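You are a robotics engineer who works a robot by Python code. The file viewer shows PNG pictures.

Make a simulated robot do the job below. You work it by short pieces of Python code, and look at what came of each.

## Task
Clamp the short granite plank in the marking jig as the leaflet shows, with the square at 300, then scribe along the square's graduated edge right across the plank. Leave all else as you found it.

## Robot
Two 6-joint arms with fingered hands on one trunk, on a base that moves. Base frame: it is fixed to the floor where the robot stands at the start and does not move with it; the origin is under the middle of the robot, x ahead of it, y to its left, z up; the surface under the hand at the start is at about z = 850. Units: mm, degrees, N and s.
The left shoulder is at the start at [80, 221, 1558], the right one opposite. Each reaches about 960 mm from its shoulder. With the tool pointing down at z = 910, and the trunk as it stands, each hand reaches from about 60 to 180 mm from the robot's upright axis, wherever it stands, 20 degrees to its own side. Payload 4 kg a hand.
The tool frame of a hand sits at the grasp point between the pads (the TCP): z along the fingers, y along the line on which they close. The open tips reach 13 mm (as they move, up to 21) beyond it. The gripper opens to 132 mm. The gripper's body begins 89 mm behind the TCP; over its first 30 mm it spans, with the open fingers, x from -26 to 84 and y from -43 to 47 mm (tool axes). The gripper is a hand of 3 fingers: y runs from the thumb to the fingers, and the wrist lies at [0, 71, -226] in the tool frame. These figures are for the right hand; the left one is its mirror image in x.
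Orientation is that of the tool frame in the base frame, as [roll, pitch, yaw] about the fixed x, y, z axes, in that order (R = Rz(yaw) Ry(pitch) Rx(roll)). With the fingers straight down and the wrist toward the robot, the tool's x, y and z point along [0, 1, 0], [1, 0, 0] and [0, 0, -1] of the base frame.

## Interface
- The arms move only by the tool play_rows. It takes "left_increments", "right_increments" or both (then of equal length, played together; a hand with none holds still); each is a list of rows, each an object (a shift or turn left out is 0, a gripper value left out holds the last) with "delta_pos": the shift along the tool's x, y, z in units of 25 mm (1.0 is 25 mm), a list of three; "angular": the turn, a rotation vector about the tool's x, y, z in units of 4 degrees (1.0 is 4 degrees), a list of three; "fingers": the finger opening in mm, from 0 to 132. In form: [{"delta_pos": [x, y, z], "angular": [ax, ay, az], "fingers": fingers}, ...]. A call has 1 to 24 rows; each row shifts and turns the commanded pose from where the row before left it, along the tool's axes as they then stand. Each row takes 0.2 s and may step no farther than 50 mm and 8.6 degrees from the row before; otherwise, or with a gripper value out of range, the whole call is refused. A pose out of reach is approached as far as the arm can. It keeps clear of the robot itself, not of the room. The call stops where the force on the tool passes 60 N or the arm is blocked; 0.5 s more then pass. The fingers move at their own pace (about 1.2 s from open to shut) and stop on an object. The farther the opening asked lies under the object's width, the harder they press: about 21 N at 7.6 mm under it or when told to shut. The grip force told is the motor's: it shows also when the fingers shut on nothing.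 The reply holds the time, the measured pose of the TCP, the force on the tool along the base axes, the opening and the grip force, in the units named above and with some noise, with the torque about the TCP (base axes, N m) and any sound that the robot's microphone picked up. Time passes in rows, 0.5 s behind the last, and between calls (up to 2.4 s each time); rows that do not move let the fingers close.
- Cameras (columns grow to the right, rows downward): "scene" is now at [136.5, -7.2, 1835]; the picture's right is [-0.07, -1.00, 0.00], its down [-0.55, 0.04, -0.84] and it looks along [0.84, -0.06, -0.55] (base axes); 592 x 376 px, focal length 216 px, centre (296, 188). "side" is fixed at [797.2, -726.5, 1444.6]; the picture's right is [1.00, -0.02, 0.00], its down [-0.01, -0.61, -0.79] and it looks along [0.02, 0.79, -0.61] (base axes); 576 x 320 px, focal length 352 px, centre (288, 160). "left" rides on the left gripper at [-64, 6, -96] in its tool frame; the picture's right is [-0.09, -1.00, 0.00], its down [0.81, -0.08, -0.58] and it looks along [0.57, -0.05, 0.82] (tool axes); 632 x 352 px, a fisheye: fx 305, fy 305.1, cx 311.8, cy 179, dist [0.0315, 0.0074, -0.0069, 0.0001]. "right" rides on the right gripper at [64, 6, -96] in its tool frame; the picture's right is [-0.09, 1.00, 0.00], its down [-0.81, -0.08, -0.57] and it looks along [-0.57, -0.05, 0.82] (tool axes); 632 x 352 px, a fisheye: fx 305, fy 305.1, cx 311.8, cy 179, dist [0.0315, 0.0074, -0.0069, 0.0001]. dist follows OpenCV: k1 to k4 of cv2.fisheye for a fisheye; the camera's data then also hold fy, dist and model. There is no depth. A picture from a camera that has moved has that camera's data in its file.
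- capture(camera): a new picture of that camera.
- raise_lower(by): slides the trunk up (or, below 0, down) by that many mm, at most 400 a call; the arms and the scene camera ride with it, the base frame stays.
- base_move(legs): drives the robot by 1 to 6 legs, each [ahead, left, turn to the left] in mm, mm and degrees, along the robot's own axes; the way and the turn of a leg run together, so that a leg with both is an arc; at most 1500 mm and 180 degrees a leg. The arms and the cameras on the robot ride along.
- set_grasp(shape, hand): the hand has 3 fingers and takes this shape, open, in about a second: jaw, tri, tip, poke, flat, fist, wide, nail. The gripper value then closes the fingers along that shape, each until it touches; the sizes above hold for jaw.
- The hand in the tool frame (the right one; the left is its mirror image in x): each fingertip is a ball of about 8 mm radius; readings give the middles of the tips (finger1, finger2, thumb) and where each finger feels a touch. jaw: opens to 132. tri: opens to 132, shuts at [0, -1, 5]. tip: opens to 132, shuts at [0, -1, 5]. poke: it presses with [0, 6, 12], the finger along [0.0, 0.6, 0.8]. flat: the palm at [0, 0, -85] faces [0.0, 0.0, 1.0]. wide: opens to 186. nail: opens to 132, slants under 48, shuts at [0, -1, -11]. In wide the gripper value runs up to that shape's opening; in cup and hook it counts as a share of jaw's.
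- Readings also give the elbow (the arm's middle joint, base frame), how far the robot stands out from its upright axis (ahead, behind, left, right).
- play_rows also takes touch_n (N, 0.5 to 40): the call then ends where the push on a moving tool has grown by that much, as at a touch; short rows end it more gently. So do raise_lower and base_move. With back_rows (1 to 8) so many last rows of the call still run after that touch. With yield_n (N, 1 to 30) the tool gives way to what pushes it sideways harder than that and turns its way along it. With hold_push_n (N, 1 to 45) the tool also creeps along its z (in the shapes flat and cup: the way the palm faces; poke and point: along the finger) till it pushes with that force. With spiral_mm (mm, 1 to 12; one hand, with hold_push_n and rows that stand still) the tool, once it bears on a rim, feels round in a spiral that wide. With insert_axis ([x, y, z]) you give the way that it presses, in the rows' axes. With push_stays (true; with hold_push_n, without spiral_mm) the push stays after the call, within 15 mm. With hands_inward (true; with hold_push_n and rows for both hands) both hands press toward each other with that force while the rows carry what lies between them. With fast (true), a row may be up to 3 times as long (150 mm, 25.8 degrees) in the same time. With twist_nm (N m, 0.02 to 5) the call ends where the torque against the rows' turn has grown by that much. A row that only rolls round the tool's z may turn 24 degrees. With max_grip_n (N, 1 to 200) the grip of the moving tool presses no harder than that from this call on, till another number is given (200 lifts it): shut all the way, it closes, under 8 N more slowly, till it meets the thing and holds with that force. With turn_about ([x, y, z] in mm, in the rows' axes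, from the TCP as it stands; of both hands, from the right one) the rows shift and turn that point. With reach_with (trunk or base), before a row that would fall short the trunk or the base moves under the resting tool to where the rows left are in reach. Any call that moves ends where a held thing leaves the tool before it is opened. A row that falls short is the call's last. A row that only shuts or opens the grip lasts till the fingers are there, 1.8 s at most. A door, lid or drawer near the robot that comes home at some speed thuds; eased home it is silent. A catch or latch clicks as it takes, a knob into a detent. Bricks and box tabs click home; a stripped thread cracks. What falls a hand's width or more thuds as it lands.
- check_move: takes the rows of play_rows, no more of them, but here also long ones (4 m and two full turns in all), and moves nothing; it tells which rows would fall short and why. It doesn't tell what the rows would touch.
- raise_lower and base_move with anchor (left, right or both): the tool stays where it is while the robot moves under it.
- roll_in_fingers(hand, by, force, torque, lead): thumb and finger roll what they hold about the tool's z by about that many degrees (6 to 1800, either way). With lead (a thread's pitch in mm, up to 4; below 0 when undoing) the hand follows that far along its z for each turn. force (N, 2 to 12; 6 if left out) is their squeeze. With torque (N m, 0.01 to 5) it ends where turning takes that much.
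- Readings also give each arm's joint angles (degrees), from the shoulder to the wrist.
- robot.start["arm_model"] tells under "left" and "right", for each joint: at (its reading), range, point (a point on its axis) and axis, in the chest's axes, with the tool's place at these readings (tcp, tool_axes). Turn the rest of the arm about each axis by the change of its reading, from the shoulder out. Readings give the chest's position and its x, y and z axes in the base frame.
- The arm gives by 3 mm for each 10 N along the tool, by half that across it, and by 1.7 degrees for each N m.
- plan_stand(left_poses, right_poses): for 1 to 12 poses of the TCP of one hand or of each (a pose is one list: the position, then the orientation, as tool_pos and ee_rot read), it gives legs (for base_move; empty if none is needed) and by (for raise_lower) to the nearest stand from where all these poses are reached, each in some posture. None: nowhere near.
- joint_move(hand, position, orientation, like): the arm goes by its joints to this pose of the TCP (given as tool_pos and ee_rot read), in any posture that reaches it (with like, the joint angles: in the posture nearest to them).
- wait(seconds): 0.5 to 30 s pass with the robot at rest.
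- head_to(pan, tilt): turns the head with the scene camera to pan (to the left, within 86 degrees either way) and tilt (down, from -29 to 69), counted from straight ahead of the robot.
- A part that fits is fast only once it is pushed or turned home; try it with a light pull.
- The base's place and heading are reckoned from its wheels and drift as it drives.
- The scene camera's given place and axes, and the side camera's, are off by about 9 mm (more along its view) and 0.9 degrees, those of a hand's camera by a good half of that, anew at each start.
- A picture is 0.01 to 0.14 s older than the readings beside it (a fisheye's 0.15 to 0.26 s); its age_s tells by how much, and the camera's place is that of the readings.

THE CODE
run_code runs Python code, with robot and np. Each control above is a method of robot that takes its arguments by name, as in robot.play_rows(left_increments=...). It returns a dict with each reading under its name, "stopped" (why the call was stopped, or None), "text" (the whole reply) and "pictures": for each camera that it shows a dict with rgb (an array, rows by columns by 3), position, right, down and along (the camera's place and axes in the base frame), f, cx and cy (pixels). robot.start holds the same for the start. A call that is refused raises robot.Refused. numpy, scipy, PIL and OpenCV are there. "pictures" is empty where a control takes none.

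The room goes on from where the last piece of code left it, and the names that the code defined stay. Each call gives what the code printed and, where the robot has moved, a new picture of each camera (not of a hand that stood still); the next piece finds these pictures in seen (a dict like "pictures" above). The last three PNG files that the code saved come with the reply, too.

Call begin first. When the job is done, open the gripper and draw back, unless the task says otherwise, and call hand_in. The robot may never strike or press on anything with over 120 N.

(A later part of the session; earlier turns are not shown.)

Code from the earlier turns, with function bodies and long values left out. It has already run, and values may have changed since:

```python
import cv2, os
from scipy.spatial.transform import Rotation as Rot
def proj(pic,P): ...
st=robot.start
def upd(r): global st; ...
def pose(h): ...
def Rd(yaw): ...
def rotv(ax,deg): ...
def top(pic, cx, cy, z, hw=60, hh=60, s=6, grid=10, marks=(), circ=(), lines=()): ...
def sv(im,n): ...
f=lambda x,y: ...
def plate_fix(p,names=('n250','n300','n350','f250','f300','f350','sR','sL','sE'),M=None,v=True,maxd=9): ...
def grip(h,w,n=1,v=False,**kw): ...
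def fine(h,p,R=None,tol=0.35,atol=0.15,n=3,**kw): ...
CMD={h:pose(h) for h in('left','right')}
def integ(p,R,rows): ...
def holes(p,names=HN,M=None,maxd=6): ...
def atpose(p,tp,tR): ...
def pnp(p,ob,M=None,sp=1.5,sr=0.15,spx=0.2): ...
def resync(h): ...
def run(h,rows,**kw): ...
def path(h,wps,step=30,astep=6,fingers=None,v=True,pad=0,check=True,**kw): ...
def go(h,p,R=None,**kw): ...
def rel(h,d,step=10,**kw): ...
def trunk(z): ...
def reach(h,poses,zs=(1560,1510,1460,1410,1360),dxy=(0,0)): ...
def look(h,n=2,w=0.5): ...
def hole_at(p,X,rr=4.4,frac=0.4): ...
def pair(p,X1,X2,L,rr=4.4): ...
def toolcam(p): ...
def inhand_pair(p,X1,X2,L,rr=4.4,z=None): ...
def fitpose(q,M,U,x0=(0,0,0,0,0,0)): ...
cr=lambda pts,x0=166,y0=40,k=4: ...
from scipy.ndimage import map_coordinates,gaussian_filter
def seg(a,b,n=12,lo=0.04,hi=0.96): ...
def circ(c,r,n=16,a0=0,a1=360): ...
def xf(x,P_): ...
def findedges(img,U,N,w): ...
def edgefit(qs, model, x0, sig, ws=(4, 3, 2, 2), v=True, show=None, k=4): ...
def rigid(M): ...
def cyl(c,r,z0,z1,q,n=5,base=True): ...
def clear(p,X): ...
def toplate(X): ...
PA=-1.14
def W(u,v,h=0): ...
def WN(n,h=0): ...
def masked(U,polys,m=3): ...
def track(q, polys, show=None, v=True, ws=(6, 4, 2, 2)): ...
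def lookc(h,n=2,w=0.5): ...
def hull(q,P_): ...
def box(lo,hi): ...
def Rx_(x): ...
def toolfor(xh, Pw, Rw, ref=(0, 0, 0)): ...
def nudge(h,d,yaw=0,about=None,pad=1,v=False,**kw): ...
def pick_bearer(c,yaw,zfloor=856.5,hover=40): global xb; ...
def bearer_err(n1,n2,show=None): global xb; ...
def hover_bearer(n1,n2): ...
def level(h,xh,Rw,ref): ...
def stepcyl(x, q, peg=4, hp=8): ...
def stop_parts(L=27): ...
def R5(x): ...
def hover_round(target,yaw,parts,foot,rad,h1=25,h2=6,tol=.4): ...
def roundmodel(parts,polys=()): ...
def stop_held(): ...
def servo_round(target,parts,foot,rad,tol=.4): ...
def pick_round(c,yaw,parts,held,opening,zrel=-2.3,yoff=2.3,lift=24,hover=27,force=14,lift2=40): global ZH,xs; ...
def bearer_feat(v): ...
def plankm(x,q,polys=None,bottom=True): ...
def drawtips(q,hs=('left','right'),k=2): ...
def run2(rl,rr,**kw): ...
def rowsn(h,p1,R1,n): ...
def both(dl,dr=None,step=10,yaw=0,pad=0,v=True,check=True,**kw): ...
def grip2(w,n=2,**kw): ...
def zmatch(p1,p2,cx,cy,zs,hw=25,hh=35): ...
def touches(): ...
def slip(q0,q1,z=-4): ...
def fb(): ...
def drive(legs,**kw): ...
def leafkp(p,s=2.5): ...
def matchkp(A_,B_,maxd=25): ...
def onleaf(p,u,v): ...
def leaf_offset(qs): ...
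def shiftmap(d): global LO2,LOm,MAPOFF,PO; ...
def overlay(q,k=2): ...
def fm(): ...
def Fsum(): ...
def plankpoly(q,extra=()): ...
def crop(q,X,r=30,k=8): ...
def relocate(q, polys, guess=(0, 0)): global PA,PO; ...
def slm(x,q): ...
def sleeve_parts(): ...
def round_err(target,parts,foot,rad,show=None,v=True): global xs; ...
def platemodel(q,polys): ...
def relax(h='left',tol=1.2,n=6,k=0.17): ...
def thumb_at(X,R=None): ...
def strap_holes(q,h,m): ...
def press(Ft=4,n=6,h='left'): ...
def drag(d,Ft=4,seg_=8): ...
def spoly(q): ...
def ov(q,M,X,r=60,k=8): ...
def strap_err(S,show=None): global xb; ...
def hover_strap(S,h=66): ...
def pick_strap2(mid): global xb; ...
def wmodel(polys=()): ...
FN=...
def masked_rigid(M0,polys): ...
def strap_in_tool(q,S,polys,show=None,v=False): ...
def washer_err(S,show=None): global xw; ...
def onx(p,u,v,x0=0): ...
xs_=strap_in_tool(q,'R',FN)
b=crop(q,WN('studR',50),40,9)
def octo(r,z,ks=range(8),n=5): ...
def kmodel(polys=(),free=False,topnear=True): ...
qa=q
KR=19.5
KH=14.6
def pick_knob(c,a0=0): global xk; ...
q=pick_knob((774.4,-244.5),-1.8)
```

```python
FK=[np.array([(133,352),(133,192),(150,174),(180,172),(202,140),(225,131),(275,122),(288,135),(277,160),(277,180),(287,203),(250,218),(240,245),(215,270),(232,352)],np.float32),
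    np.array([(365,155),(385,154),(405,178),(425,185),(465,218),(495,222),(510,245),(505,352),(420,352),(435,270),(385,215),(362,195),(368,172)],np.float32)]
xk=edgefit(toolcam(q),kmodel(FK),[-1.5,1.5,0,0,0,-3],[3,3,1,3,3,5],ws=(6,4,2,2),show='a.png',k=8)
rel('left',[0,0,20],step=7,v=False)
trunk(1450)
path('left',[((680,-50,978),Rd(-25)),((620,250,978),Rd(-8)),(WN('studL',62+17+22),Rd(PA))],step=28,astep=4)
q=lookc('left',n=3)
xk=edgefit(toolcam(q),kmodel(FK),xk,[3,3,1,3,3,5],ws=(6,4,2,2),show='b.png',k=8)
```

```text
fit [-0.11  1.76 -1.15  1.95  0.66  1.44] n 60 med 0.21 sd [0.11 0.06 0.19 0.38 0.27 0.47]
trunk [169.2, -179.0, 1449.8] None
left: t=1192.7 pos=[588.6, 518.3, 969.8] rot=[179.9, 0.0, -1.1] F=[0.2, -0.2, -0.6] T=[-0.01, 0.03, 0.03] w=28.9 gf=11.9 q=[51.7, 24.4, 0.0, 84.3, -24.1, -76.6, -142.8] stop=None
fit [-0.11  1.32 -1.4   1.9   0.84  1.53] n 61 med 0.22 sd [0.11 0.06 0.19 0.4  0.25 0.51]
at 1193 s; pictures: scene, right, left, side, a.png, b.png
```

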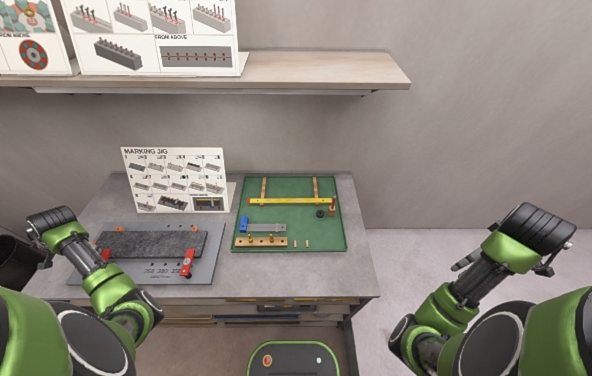

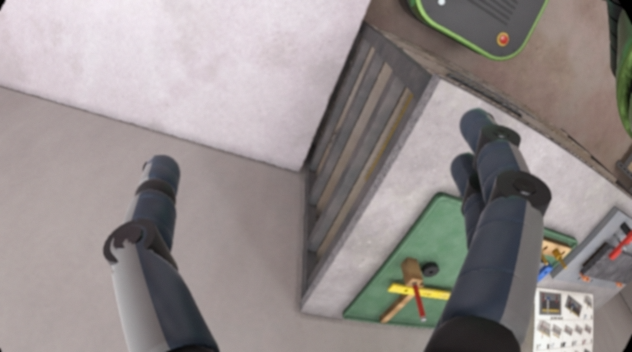

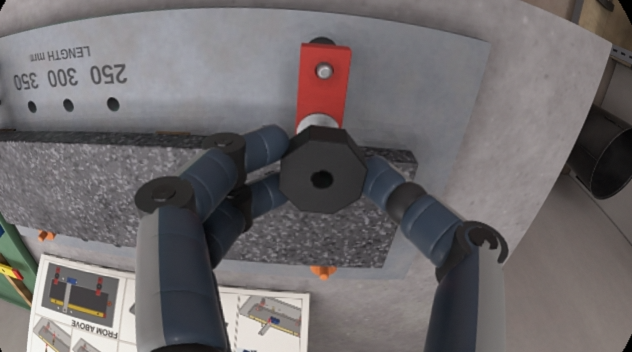

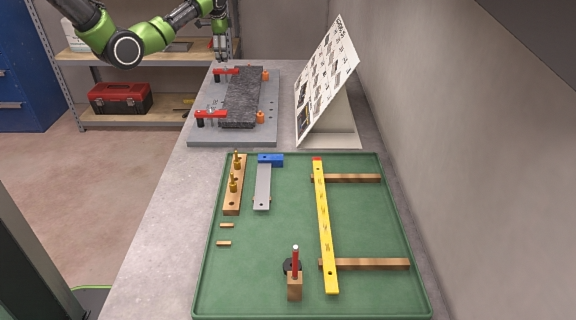

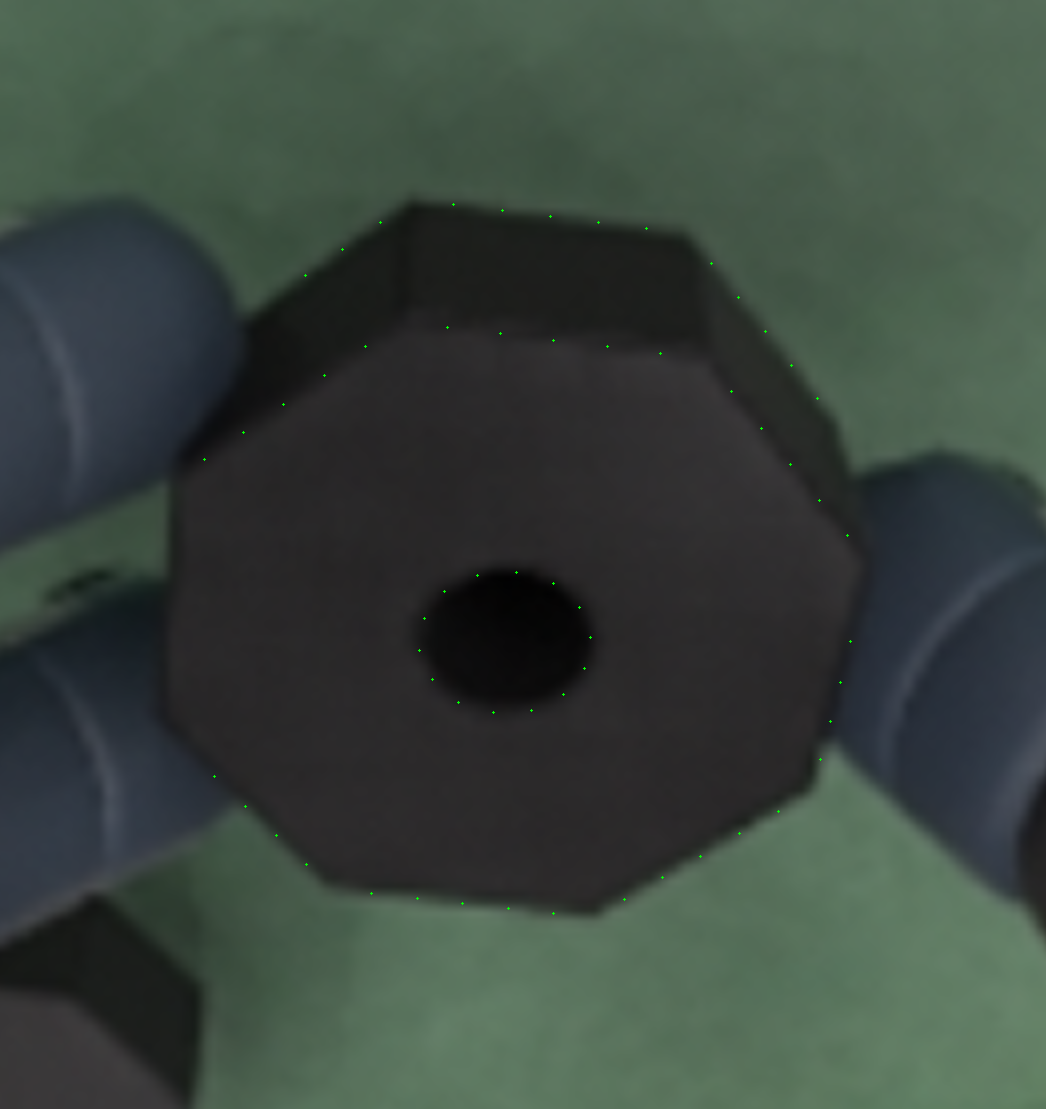

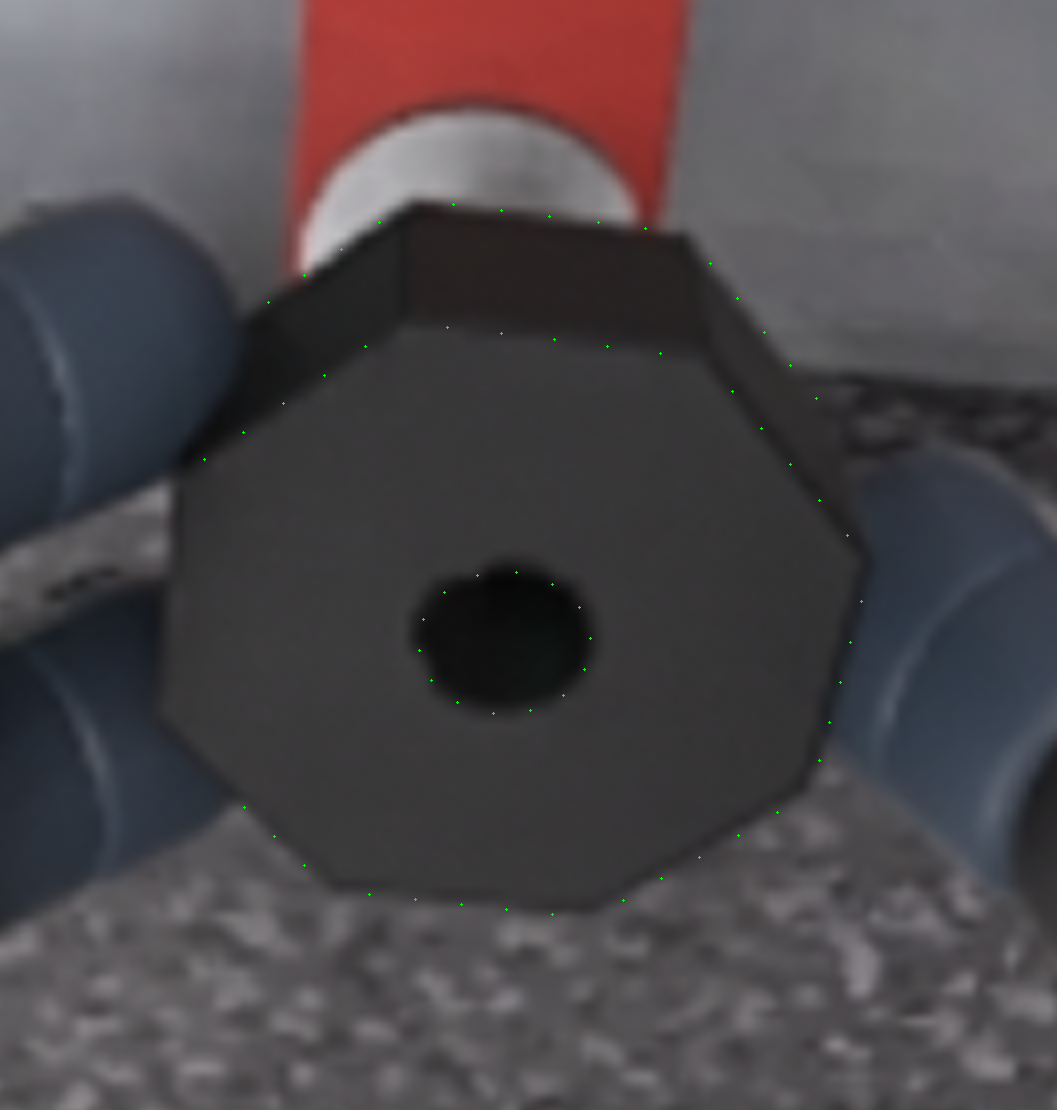

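```python
def kx(x):return np.r_[x[:5],0]
def knob_err(S,show=None):
    global xk
    q=lookc('left',n=2);tc=toolcam(q)
    xk=edgefit(tc,kmodel(FK),xk,[2,2,.5,1,1,3],ws=(4,3,2),v=False)
    kp=hull(tc,xf(kx(xk),np.vstack([circ([0,0,0],20)[:,:3],circ([0,0,15],20)[:,:3]])))
    xs_=strap_in_tool(q,S,FK+[kp],show)
    top_=xf(xs_,np.array([0,0,-14.5]));e=q['tR']@(xf(kx(xk),np.array([0,0,16.5]))-top_)
    ax=Rx_(xs_).T@Rx_(kx(xk))[:,2]
    print('xk',xk,'strap',xs_,'err',e,'tilt',np.degrees(ax[:2]));return e,q
e,q=knob_err('L')
level('left',kx(xk)*[1,1,1,.8,.8,1],Rd(PA),(0,0,16.5))
nudge('left',[-e[0],-e[1],5-e[2]])
for i in range(5):
    e,q=knob_err('L','b.png')
    if np.abs(e[:2]).max()<.4:break
    nudge('left',[-e[0]*.6,-e[1]*.6,0])
```

```text
xk [ 0.01  1.35 -1.18  1.94  1.    1.65] strap [ 2.42  1.61 51.13  0.02 -0.01 -0.63] err [-2.11  0.86 21.33] tilt [ 1.03 -1.91]
xk [ 0.07  1.35 -1.06  1.64  0.79  1.77] strap [ 1.48  0.68 34.54  1.53  0.69 -0.68] err [-0.95  0.33  4.62] tilt [ 0.11 -0.1 ]
xk [ 0.08  1.39 -1.06  1.92  0.94  1.61] strap [-0.65  0.26 34.36  1.53  0.68 -0.63] err [ 1.22 -0.1   4.43] tilt [ 0.28 -0.38]
xk [ 0.15  1.35 -0.96  1.83  0.93  1.65] strap [ 0.43 -0.02 34.17  1.53  0.67 -0.64] err [ 0.2  -0.35  4.16] tilt [ 0.27 -0.3 ]
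at 1198 s; pictures: scene, left, side, b.png
```

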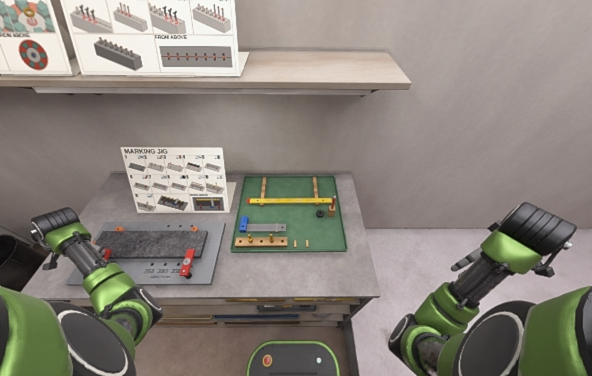

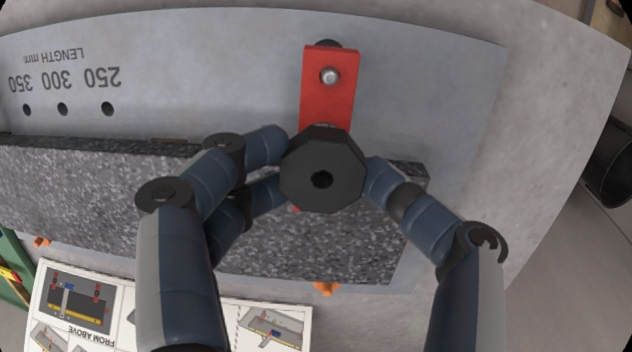

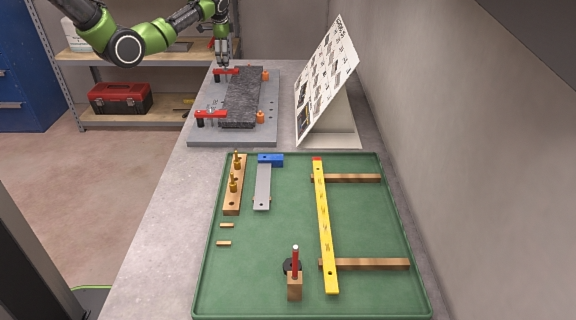

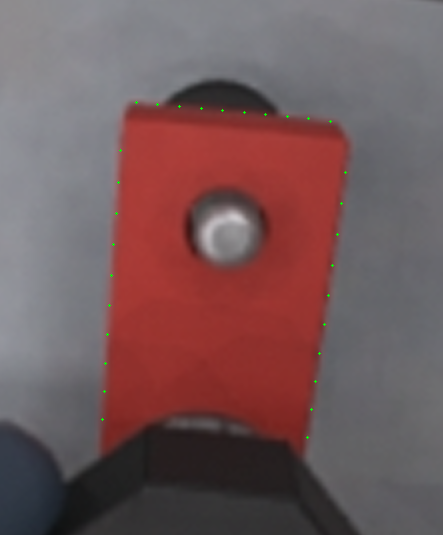

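```python
r=rel('left',[0,0,-14],step=.8,touch_n=3);print(r['text'][-300:])
e,q=knob_err('L');print(st['left_mean force'],[k for k in r])
sv(crop(toolcam(q),[0,0,5],70,7),'a.png')
```

```text
left: t=1199.8 pos=[591.8, 517.5, 951.3] rot=[178.5, 0.6, -1.3] F=[-0.2, -1.5, 2.0] T=[-0.01, 0.01, 0.0] w=28.9 gf=11.9 q=[51.6, 25.0, 0.0, 80.3, -23.9, -75.0, -141.8] stop=stopped in row 8 (left hand): the force on the tool changed by as much as was asked; the commanded pose now lies on the row's line, as far along as the tool got
8.5, -177.7, 1449.7]
chest axes: [[0.9998, -0.0217, -0.0018], [0.0217, 0.9998, -0.0005], [0.0018, 0.0005, 1.0]]
head pan, tilt: [0.0, 50.0]
stopped in row 8 (left hand): the force on the tool changed by as much as was asked; the commanded pose now lies on the row's line, as far along as the tool got
xk [ 0.02  1.32 -1.16  1.71  0.96  2.37] strap [ 0.23  0.35 31.57  1.53  0.68 -0.66] err [ 0.26 -0.05  1.74] tilt [ 0.29 -0.17]
[0.07, -0.4, 0.67] ['stopped', 'text', 'time_s', 'left_tool_pos', 'left_ee_rot', 'left_force', 'left_torque', 'left_grip_width', 'left_grip_force', 'left_shape', 'left_fingertips', 'left_touch', 'left_joint angles', 'left_elbow', 'right_tool_pos', 'right_ee_rot', 'right_force', 'right_torque', 'right_grip_width', 'right_grip_force', 'right_shape', 'right_fingertips', 'right_joint angles', 'right_elbow', "left joints allow a turn about the tool's z of", 'trunk travel left (down, up)', 'robot x, y, heading', 'stands out', 'chest position', 'chest axes', 'head pan, tilt', 'stopped in row 8 (left hand)', 'pictures']
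at 1200 s; pictures: scene, side, a.png
```

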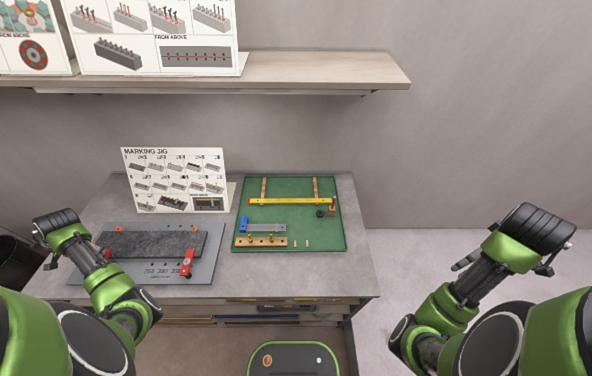

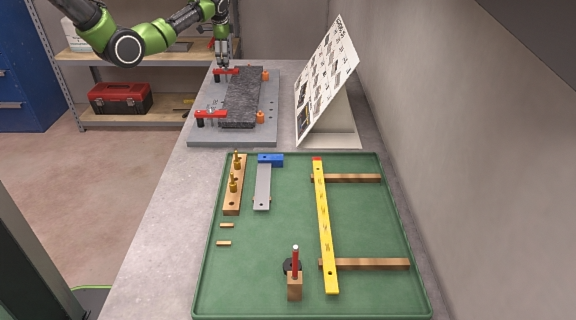

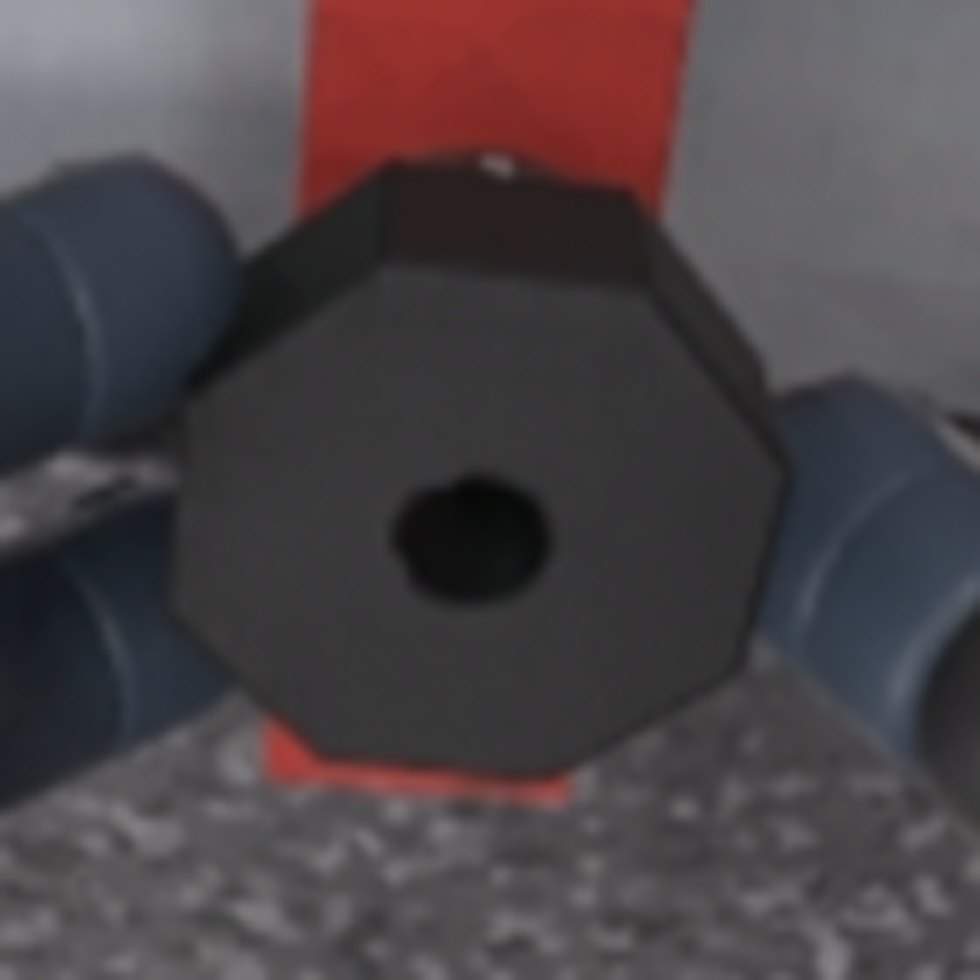

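```python
print(r["left joints allow a turn about the tool's z of"])
r=upd(robot.play_rows(left_increments=[{}]*6,hold_push_n=4));print(r['text'])
CMD['left']=(pose('left')[0],CMD['left'][1])
e,q=knob_err('L');print(st['left_mean force'])
```

```text
[20.0, -80.0]
time_s: 1201.7
left_tool_pos: [591.6, 517.7, 950.9]
left_ee_rot: [178.6, 0.5, -1.2]
left_force: [-1.1, 0.8, 3.5]
left_mean force: [-0.2, -0.57, 2.75]
left_torque: [-0.03, 0.02, -0.01]
left_grip_width: 29.0
left_grip_force: 12.0
left_shape: tip
left_fingertips: [[-11.9, 23.1, 4.8], [12.1, 19.9, 3.9], [0.6, -22.4, 4.5]]
left_touch: [[-8.6, 17.6, 5.3], [8.4, 15.9, 5.5], [0.1, -17.0, 4.6]]
left_joint angles: [51.6, 25.0, 0.0, 80.2, -24.0, -74.8, -141.7]
left_elbow: [373.0, 188.4, 1128.5]
right_tool_pos: [488.1, -679.7, 1132.6]
right_ee_rot: [-179.6, 0.3, -156.1]
right_force: [0.4, 0.1, 0.1]
right_mean force: [0.18, -0.12, -0.03]
right_torque: [0.0, 0.03, 0.0]
right_grip_width: 127.6
right_grip_force: 0.1
right_shape: jaw
right_fingertips: [[11.8, 71.8, 5.3], [-11.9, 71.9, 5.0], [-0.1, -72.9, 4.0]]
right_joint angles: [43.7, 8.8, 0.0, 140.0, -14.1, -109.8, -168.2]
right_elbow: [309.2, -467.3, 1084.7]
left joints allow a turn about the tool's z of: [20.0, -80.0]
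trunk travel left (down, up): [-702.0, 138.0]
robot x, y, heading: [166.4, -181.5, -1.3]
stands out: [467.0, 290.0, 770.0, 576.0]
chest position: [169.3, -177.0, 1448.4]
chest axes: [[0.9998, -0.0217, -0.0015], [0.0217, 0.9998, -0.0002], [0.0015, 0.0001, 1.0]]
head pan, tilt: [0.0, 50.0]
xk [-0.08  1.28 -1.38  1.72  1.79  1.86] strap [ 0.18  0.52 30.93  1.48  0.63 -0.69] err [0.44 0.14 1.33] tilt [ 1.18 -0.22]
[-0.27, -0.09, 3.6]
at 1202 s; pictures: scene, side
```

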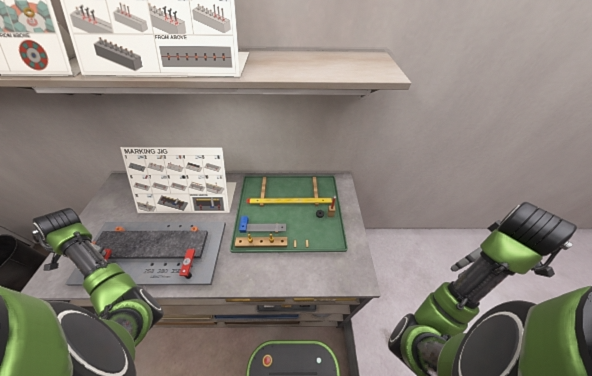

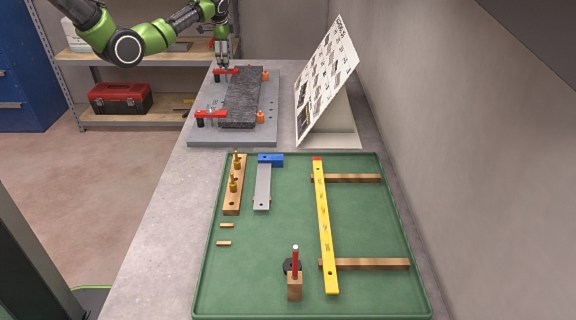

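```python
nudge('left',[0,0,.5],check=False);upd(robot.wait(seconds=.6));print(st['left_mean force'],st['left_tool_pos'])
for d in([0,1.5,0],[0,-3,0],[0,1.5,0]):
    nudge('left',d,check=False);e,q=knob_err('L');print(d,st['left_mean force'],st['left_tool_pos'])
```

```text
[-0.49, 0.51, 3.47] [591.6, 517.6, 950.9]
xk [-0.18  1.36 -1.51  1.55  1.95  1.89] strap [ 0.14  1.25 31.02  1.53  0.63 -0.69] err [0.43 0.75 1.53] tilt [ 1.33 -0.  ]
[0, 1.5, 0] [-0.56, -1.58, 3.35] [592.3, 517.3, 950.5]
xk [-0.11  1.34 -1.54  2.03  1.87  1.78] strap [ 0.14  0.67 30.86  1.43  0.58 -0.64] err [0.45 0.3  1.42] tilt [ 1.3  -0.58]
[0, -3, 0] [0.03, 0.94, 3.37] [592.3, 516.6, 950.4]
xk [-0.08  1.51 -1.5   2.27  2.    1.7 ] strap [ 0.17  0.98 31.01  1.53  0.63 -0.72] err [0.52 0.54 1.52] tilt [ 1.39 -0.72]
[0, 1.5, 0] [-0.36, -0.13, 3.55] [592.3, 517.0, 950.3]
at 1207 s; pictures: scene, side
```

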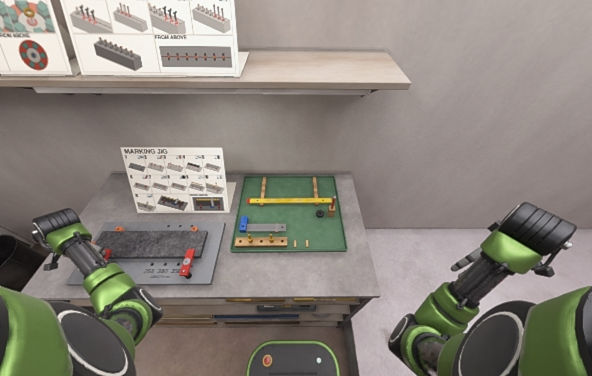

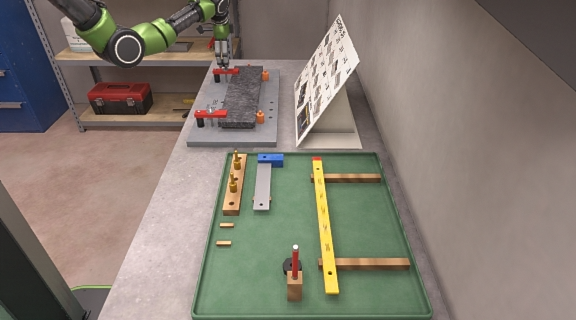

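```python
for i in range(4):
    nudge('left',[0,0,.5],check=False);upd(robot.wait(seconds=.6));print(st['left_mean force'],st['left_tool_pos'])
    if st['left_mean force'][2]<1.3:break
for d in([0,1.5,0],[0,-3,0],[0,1.5,0]):
    nudge('left',d,check=False);e,q=knob_err('L');print(d,st['left_mean force'],st['left_tool_pos'])
```

```text
[-0.56, -0.46, 3.13] [592.3, 517.1, 950.3]
[-0.41, 0.19, 0.8] [593.7, 517.3, 948.3]
xk [-0.02  1.68 -1.22  1.77  1.96  1.74] strap [-0.98  1.71 29.85  1.63  0.68 -0.8 ] err [1.72 0.91 0.05] tilt [ 1.3  -0.11]
[0, 1.5, 0] [0.69, -2.98, -0.15] [594.4, 520.1, 948.9]
xk [-0.11  1.51 -1.36  2.05  2.53  2.13] strap [-0.58  0.89 29.61  1.58  0.63 -0.7 ] err [ 1.37  0.35 -0.02] tilt [ 1.91 -0.44]
[0, -3, 0] [1.7, 0.37, -0.22] [592.3, 518.5, 949.3]
xk [-0.12  1.52 -1.38  2.01  1.87  2.54] strap [-0.74  0.48 29.8   1.58  0.62 -0.68] err [ 1.31 -0.08  0.2 ] tilt [ 1.26 -0.41]
[0, 1.5, 0] [1.03, 0.16, -0.56] [593.4, 516.9, 949.4]
at 1212 s; pictures: scene, side
```

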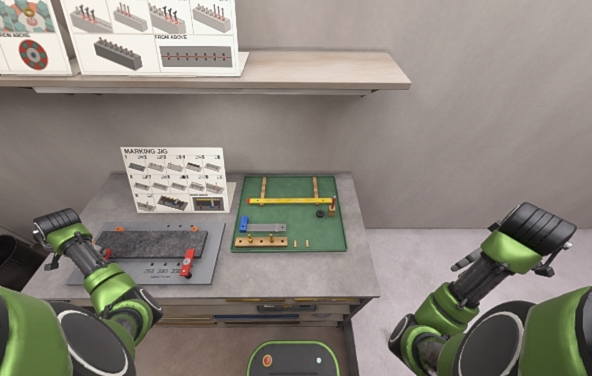

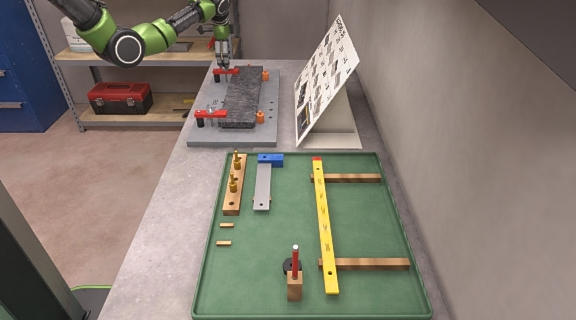

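```python
relax(tol=.8)
r=rel('left',[0,0,-8],step=.7,touch_n=3)
relax(tol=.8)
e,q=knob_err('L');print(st['left_mean force'],[ (k,r[k]) for k in r if 'sound' in k or 'hear' in k])
```

```text
relax [0.17, -0.33, 0.58] [593.6, 517.4, 949.4]
left: t=1216.9 pos=[592.7, 517.3, 943.6] rot=[178.6, 0.5, -1.2] F=[3.9, -0.3, -0.6] T=[0.07, -0.05, 0.02] w=29.7 gf=12.1 q=[51.6, 24.9, 0.0, 79.2, -24.1, -73.8, -141.2] stop=stopped in row 10 (left hand): the force on the tool changed by as much as was asked; the commanded pose now lies on the row's line, as far along as the tool got
relax [0.18, -0.32, -2.05] [593.0, 517.6, 944.0]
xk [ 0.13  1.85 -1.1   2.55  0.29  2.41] strap [-1.51  1.05 27.35  1.62 -4.6  -0.67] err [ 0.53  0.27 -2.5 ] tilt [ 4.9  -0.91]
[0.43, 0.47, -2.25] []
at 1222 s; pictures: scene, left, side
```

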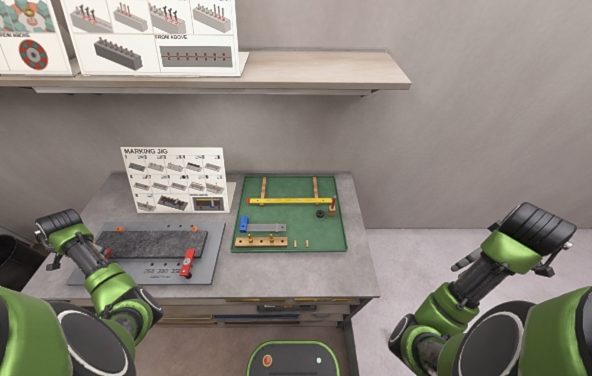

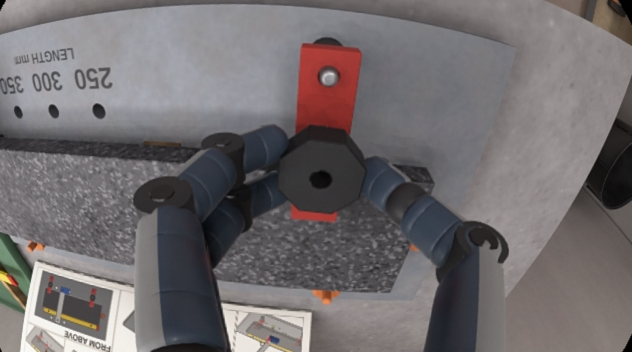

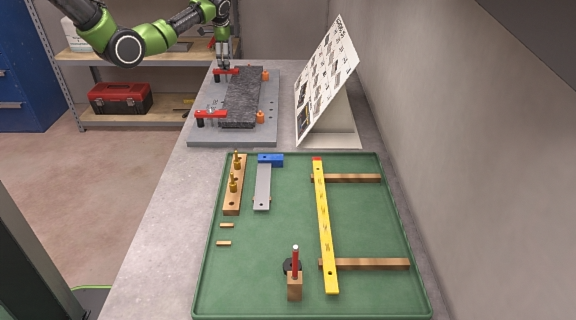

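```python
r=rel('left',[0,0,-6],step=.6,touch_n=5);print(r['text'][-400:])
upd(robot.wait(seconds=.6));print(st['left_mean force'],st['left_tool_pos'])
q=lookc('left');sv(crop(toolcam(q),[-10,0,15],110,5),'a.png')
```

```text
left: t=1224.0 pos=[593.0, 517.4, 943.7] rot=[178.6, 0.7, -1.2] F=[0.1, 0.9, 0.1] T=[0.02, 0.01, 0.0] w=29.8 gf=12.0 q=[51.5, 25.1, 0.0, 79.0, -24.2, -73.9, -141.1] stop=stopped in row 8 (left hand): the force on the tool changed by as much as was asked; the commanded pose now lies on the row's line, as far along as the tool got
ot x, y, heading: [166.4, -181.5, -1.3]
stands out: [470.0, 290.0, 770.0, 575.0]
chest position: [168.3, -175.4, 1450.0]
chest axes: [[0.9998, -0.0217, -0.0018], [0.0217, 0.9998, -0.0007], [0.0018, 0.0007, 1.0]]
head pan, tilt: [0.0, 50.0]
stopped in row 8 (left hand): the force on the tool changed by as much as was asked; the commanded pose now lies on the row's line, as far along as the tool got
[-0.9, 2.31, 1.39] [593.2, 517.3, 943.5]
at 1225 s; pictures: scene, side, a.png
```

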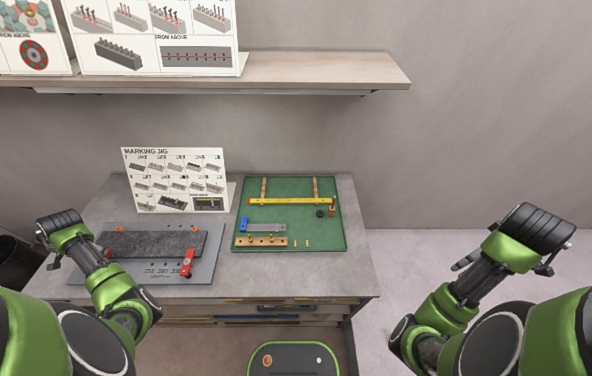

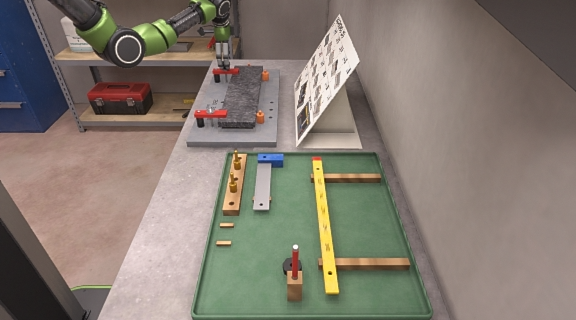

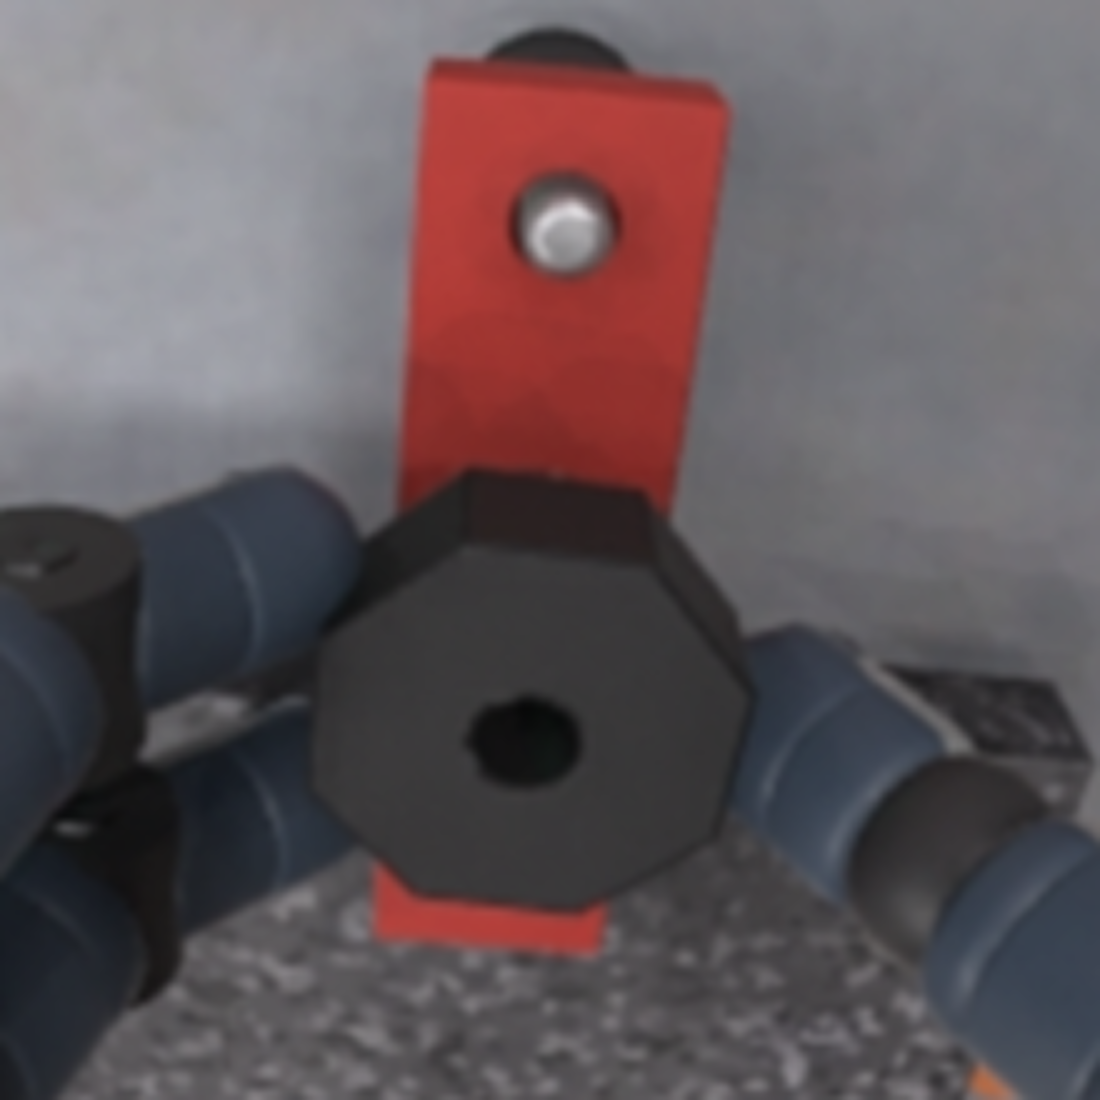

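```python
grip('left',42,3,v=True)
q=lookc('left');x0=edgefit(toolcam(q),kmodel(FK),xk,[2,2,2,1,1,3],ws=(5,3,2));print(st['left_mean force'])
p,R=CMD['left'];c=p+R@x0[:3]
go('left',c-Rd(PA)@np.array([-.8,.8,-1.5]),Rd(PA),v=False,pad=1)
q=lookc('left');x0=edgefit(toolcam(q),kmodel(FK),[0,.8,-1.5,0,0,x0[5]],[2,2,2,.3,.3,3],ws=(5,3,2));xs0=strap_in_tool(q,'L',FK+[hull(toolcam(q),xf(kx(x0),np.vstack([circ([0,0,0],20)[:,:3],circ([0,0,15],20)[:,:3]])))],v=True,show='b.png')
r=upd(robot.roll_in_fingers(hand='left',by=180,force=8,torque=0.3,lead=1.25));print(r['text'])
```

```text
left: t=1226.7 pos=[593.9, 516.6, 942.9] rot=[178.6, 0.7, -1.2] F=[-0.4, -0.1, -0.1] T=[-0.03, 0.02, 0.01] w=41.6 gf=0.1 q=[51.3, 25.1, 0.0, 79.0, -24.2, -73.9, -141.0] stop=None [[-11.5, 29.6, 5.2], [11.7, 27.8, 4.2], [0.0, -30.5, 3.5]]
fit [-0.7   0.63 -1.7   2.6   0.23  1.29] n 61 med 0.28 sd [0.11 0.06 0.19 0.42 0.24 0.51]
[-0.14, 0.0, 0.22]
fit [-0.74  0.23 -2.03  0.5  -0.08  2.6 ] n 58 med 0.19 sd [0.11 0.05 0.18 0.34 0.18 0.46]
fit [-2.42  0.41 26.55  0.25 -4.43 -0.51] n 39 med 0.18 sd [0.08 0.07 0.28 0.33 0.27 0.15]
time_s: 1256.7
left_tool_pos: [593.0, 516.5, 941.5]
left_ee_rot: [179.8, -0.3, -1.0]
left_force: [-0.4, 0.1, 0.9]
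left_mean force: [-0.28, 0.13, -0.4]
left_torque: [0.02, -0.02, -0.03]
left_grip_width: 38.8
left_grip_force: 0.1
left_shape: tip
left_fingertips: [[-11.6, 27.4, 5.6], [11.0, 27.1, 5.3], [-0.3, -27.2, 4.7]]
left_joint angles: [51.4, 23.7, 0.0, 80.4, -24.7, -72.7, -140.2]
left_elbow: [368.5, 183.7, 1118.2]
right_tool_pos: [488.9, -679.5, 1131.8]
right_ee_rot: [-179.6, 0.2, -156.1]
right_force: [0.1, 0.1, 0.4]
right_mean force: [0.01, -0.13, 0.06]
right_torque: [0.0, -0.02, 0.02]
right_grip_width: 127.6
right_grip_force: 0.1
right_shape: jaw
right_fingertips: [[11.8, 71.8, 5.3], [-11.9, 71.9, 5.0], [-0.1, -72.9, 4.0]]
right_joint angles: [43.7, 8.8, 0.0, 140.1, -14.1, -109.8, -168.2]
right_elbow: [306.7, -467.2, 1083.4]
trunk travel left (down, up): [-702.0, 138.0]
robot x, y, heading: [166.5, -181.5, -1.3]
stands out: [466.0, 290.0, 771.0, 576.0]
chest position: [168.4, -177.0, 1448.5]
chest axes: [[0.9998, -0.0217, -0.0018], [0.0217, 0.9998, -0.0005], [0.0018, 0.0005, 1.0]]
head pan, tilt: [0.0, 50.0]
fingers rolled: 180.0
strokes: 3
at 1257 s; pictures: scene, left, side, b.png
```

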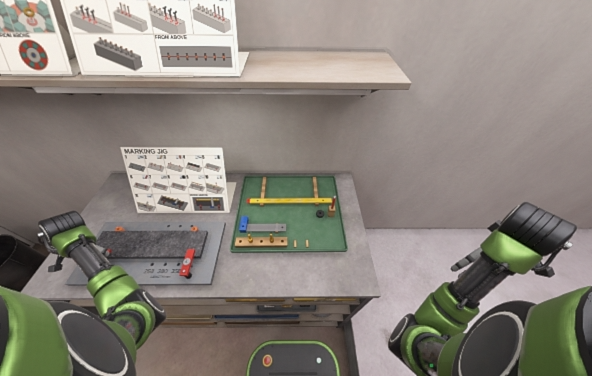

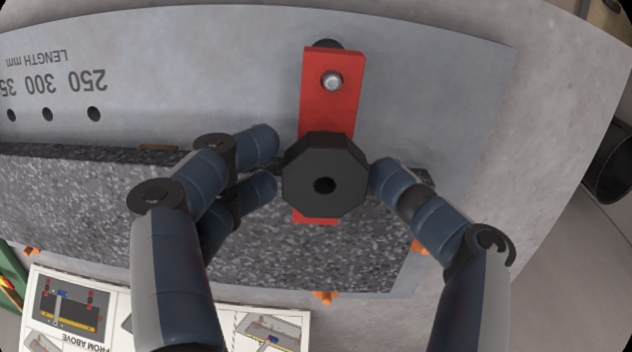

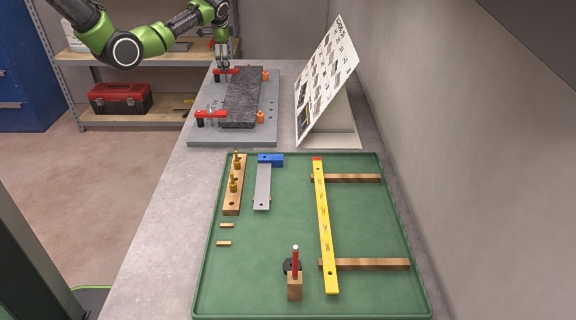

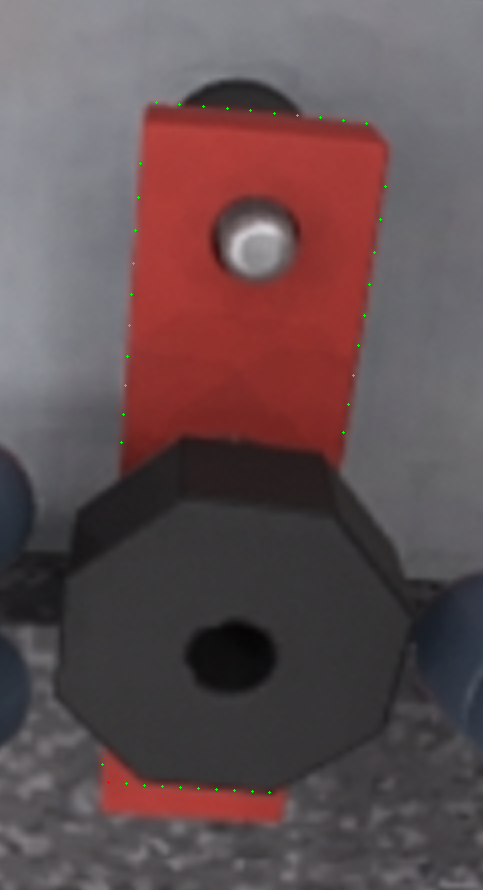

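```python
FK2=[np.array([(125,352),(125,192),(145,174),(172,172),(192,140),(215,131),(268,121),(280,135),(278,160),(275,180),(275,200),(245,218),(235,245),(210,270),(226,352)],np.float32),
    np.array([(370,160),(390,154),(410,178),(430,185),(470,218),(500,222),(516,245),(511,352),(424,352),(440,270),(390,215),(368,190)],np.float32)]
def knob_h(S,show=None,z0=-1):
    q=lookc('left',n=4);tc=toolcam(q)
    best=None
    for a in(-15,0,15):
        m=kmodel(FK2);x=edgefit(tc,m,[0,0,z0,0,0,a],[2,2,3,.1,.1,10],ws=(7,5,3,2),v=False)
        M=m(x,tc);U=proj(tc,M[:,:3]);T=proj(tc,M[:,:3]+.2*M[:,3:])-U;T/=np.linalg.norm(T,axis=1)[:,None]
        d,ok=findedges(gaussian_filter(q['rgb'].astype(np.float32),(.5,.5,0)),U,np.c_[T[:,1],-T[:,0]],3);s=np.mean(np.minimum(np.abs(d),1)[ok])
        if best is None or s<best[0]:best=(s,x)
    x=best[1]
    kp=hull(tc,xf(kx(x),np.vstack([circ([0,0,0],23)[:,:3],circ([0,0,15],21)[:,:3]])))
    xs_=strap_in_tool(q,S,FK2+[kp],show)
    # height from the knob's bearing, given that its axis is the stud's
    o=tc['position'];d=x[:3]-o;ax=Rx_(xs_)[:,2];s_=np.linalg.lstsq(np.c_[d,ax][[0,2]],(xs_[:3]-o)[[0,2]],rcond=None)[0]
    print('knob',x,'res %.2f'%best[0],'strap',xs_,'height %.2f'%(xs_[2]-x[2]),'by bearing %.2f'%s_[1]);return x,xs_,q
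x,xs_,q=knob_h('L','b.png')
r=upd(robot.roll_in_fingers(hand='left',by=720,force=8,torque=0.3,lead=1.25));print(r['text'][-200:],r['left_tool_pos'],r['time_s'])
resync('left');x,xs_,q=knob_h('L','a.png')
```

```text
knob [ 1.36  0.09 -3.36  0.18 -0.07 -3.04] res 0.35 strap [-1.05  0.12 21.89  0.12 -0.17 -0.34] height 25.25 by bearing 28.44
, 576.0]
chest position: [168.4, -177.0, 1448.5]
chest axes: [[0.9998, -0.0217, -0.0018], [0.0217, 0.9998, -0.0005], [0.0018, 0.0005, 1.0]]
head pan, tilt: [0.0, 50.0]
fingers rolled: 480.0
strokes: 8 [591.4, 515.5, 938.7] 1321.9
knob [  0.97  -0.09  -4.7   -0.02  -0.1  -28.29] res 0.34 strap [-1.35  0.29 18.76 -0.4   0.18 -0.56] height 23.46 by bearing 26.73
at 1322 s; pictures: scene, side, b.png, a.png
```

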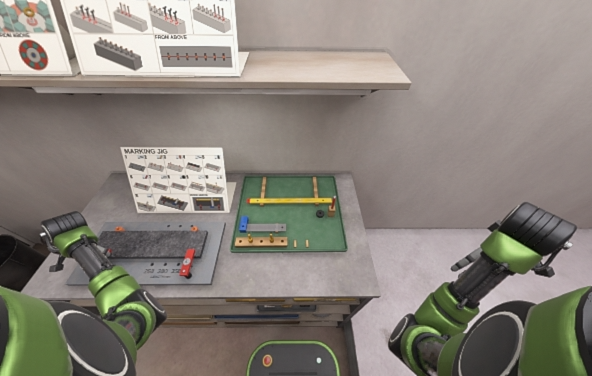

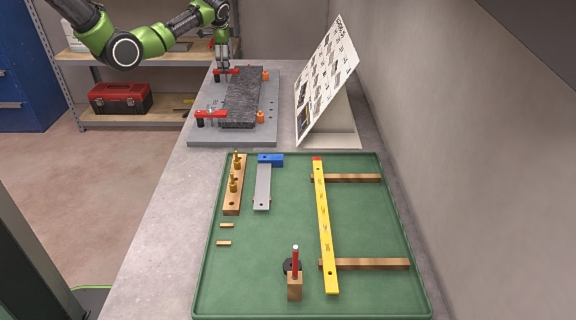

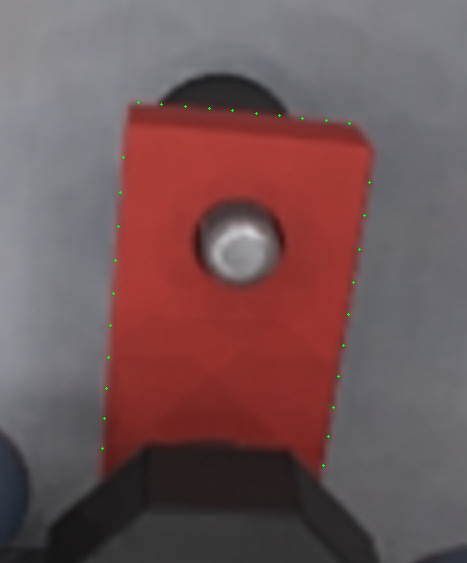

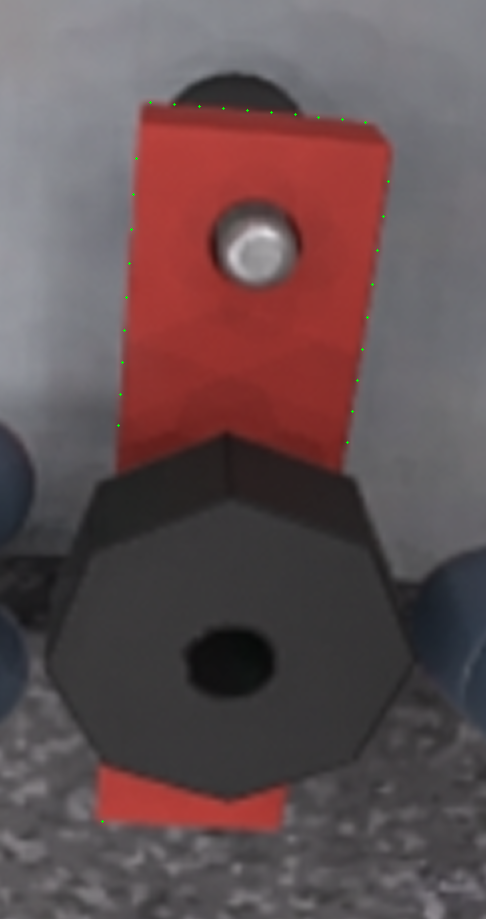

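```python
def knob_centre(x,xs_,ztop=-2.5):
    o=toolcam(q)['position'];d=x[:3]-o;ax=Rx_(xs_)[:,2];s_=np.linalg.lstsq(np.c_[d,ax][[0,2]],(xs_[:3]-o)[[0,2]],rcond=None)[0]
    c=o+d*s_[0];nudge('left',CMD['left'][1]@(c-[0,0.3,ztop]),check=False);return s_[1]
knob_centre(x,xs_)
r=upd(robot.roll_in_fingers(hand='left',by=720,force=8,torque=0.3,lead=1.25));print(r['text'][-120:],r['left_tool_pos'],r['time_s'])
resync('left');x,xs_,q=knob_h('L','a.png')
```

```text
-0.0018], [0.0217, 0.9998, -0.0005], [0.0018, 0.0005, 1.0]]
head pan, tilt: [0.0, 50.0]
fingers rolled: 480.0
strokes: 8 [592.5, 516.0, 939.2] 1387.7
knob [ 1.25 -0.35 -1.93  0.24  0.26 -4.83] res 0.38 strap [-0.44 -0.2  20.01  0.21  1.41 -0.67] height 21.94 by bearing 25.17
at 1388 s; pictures: scene, side, a.png
```

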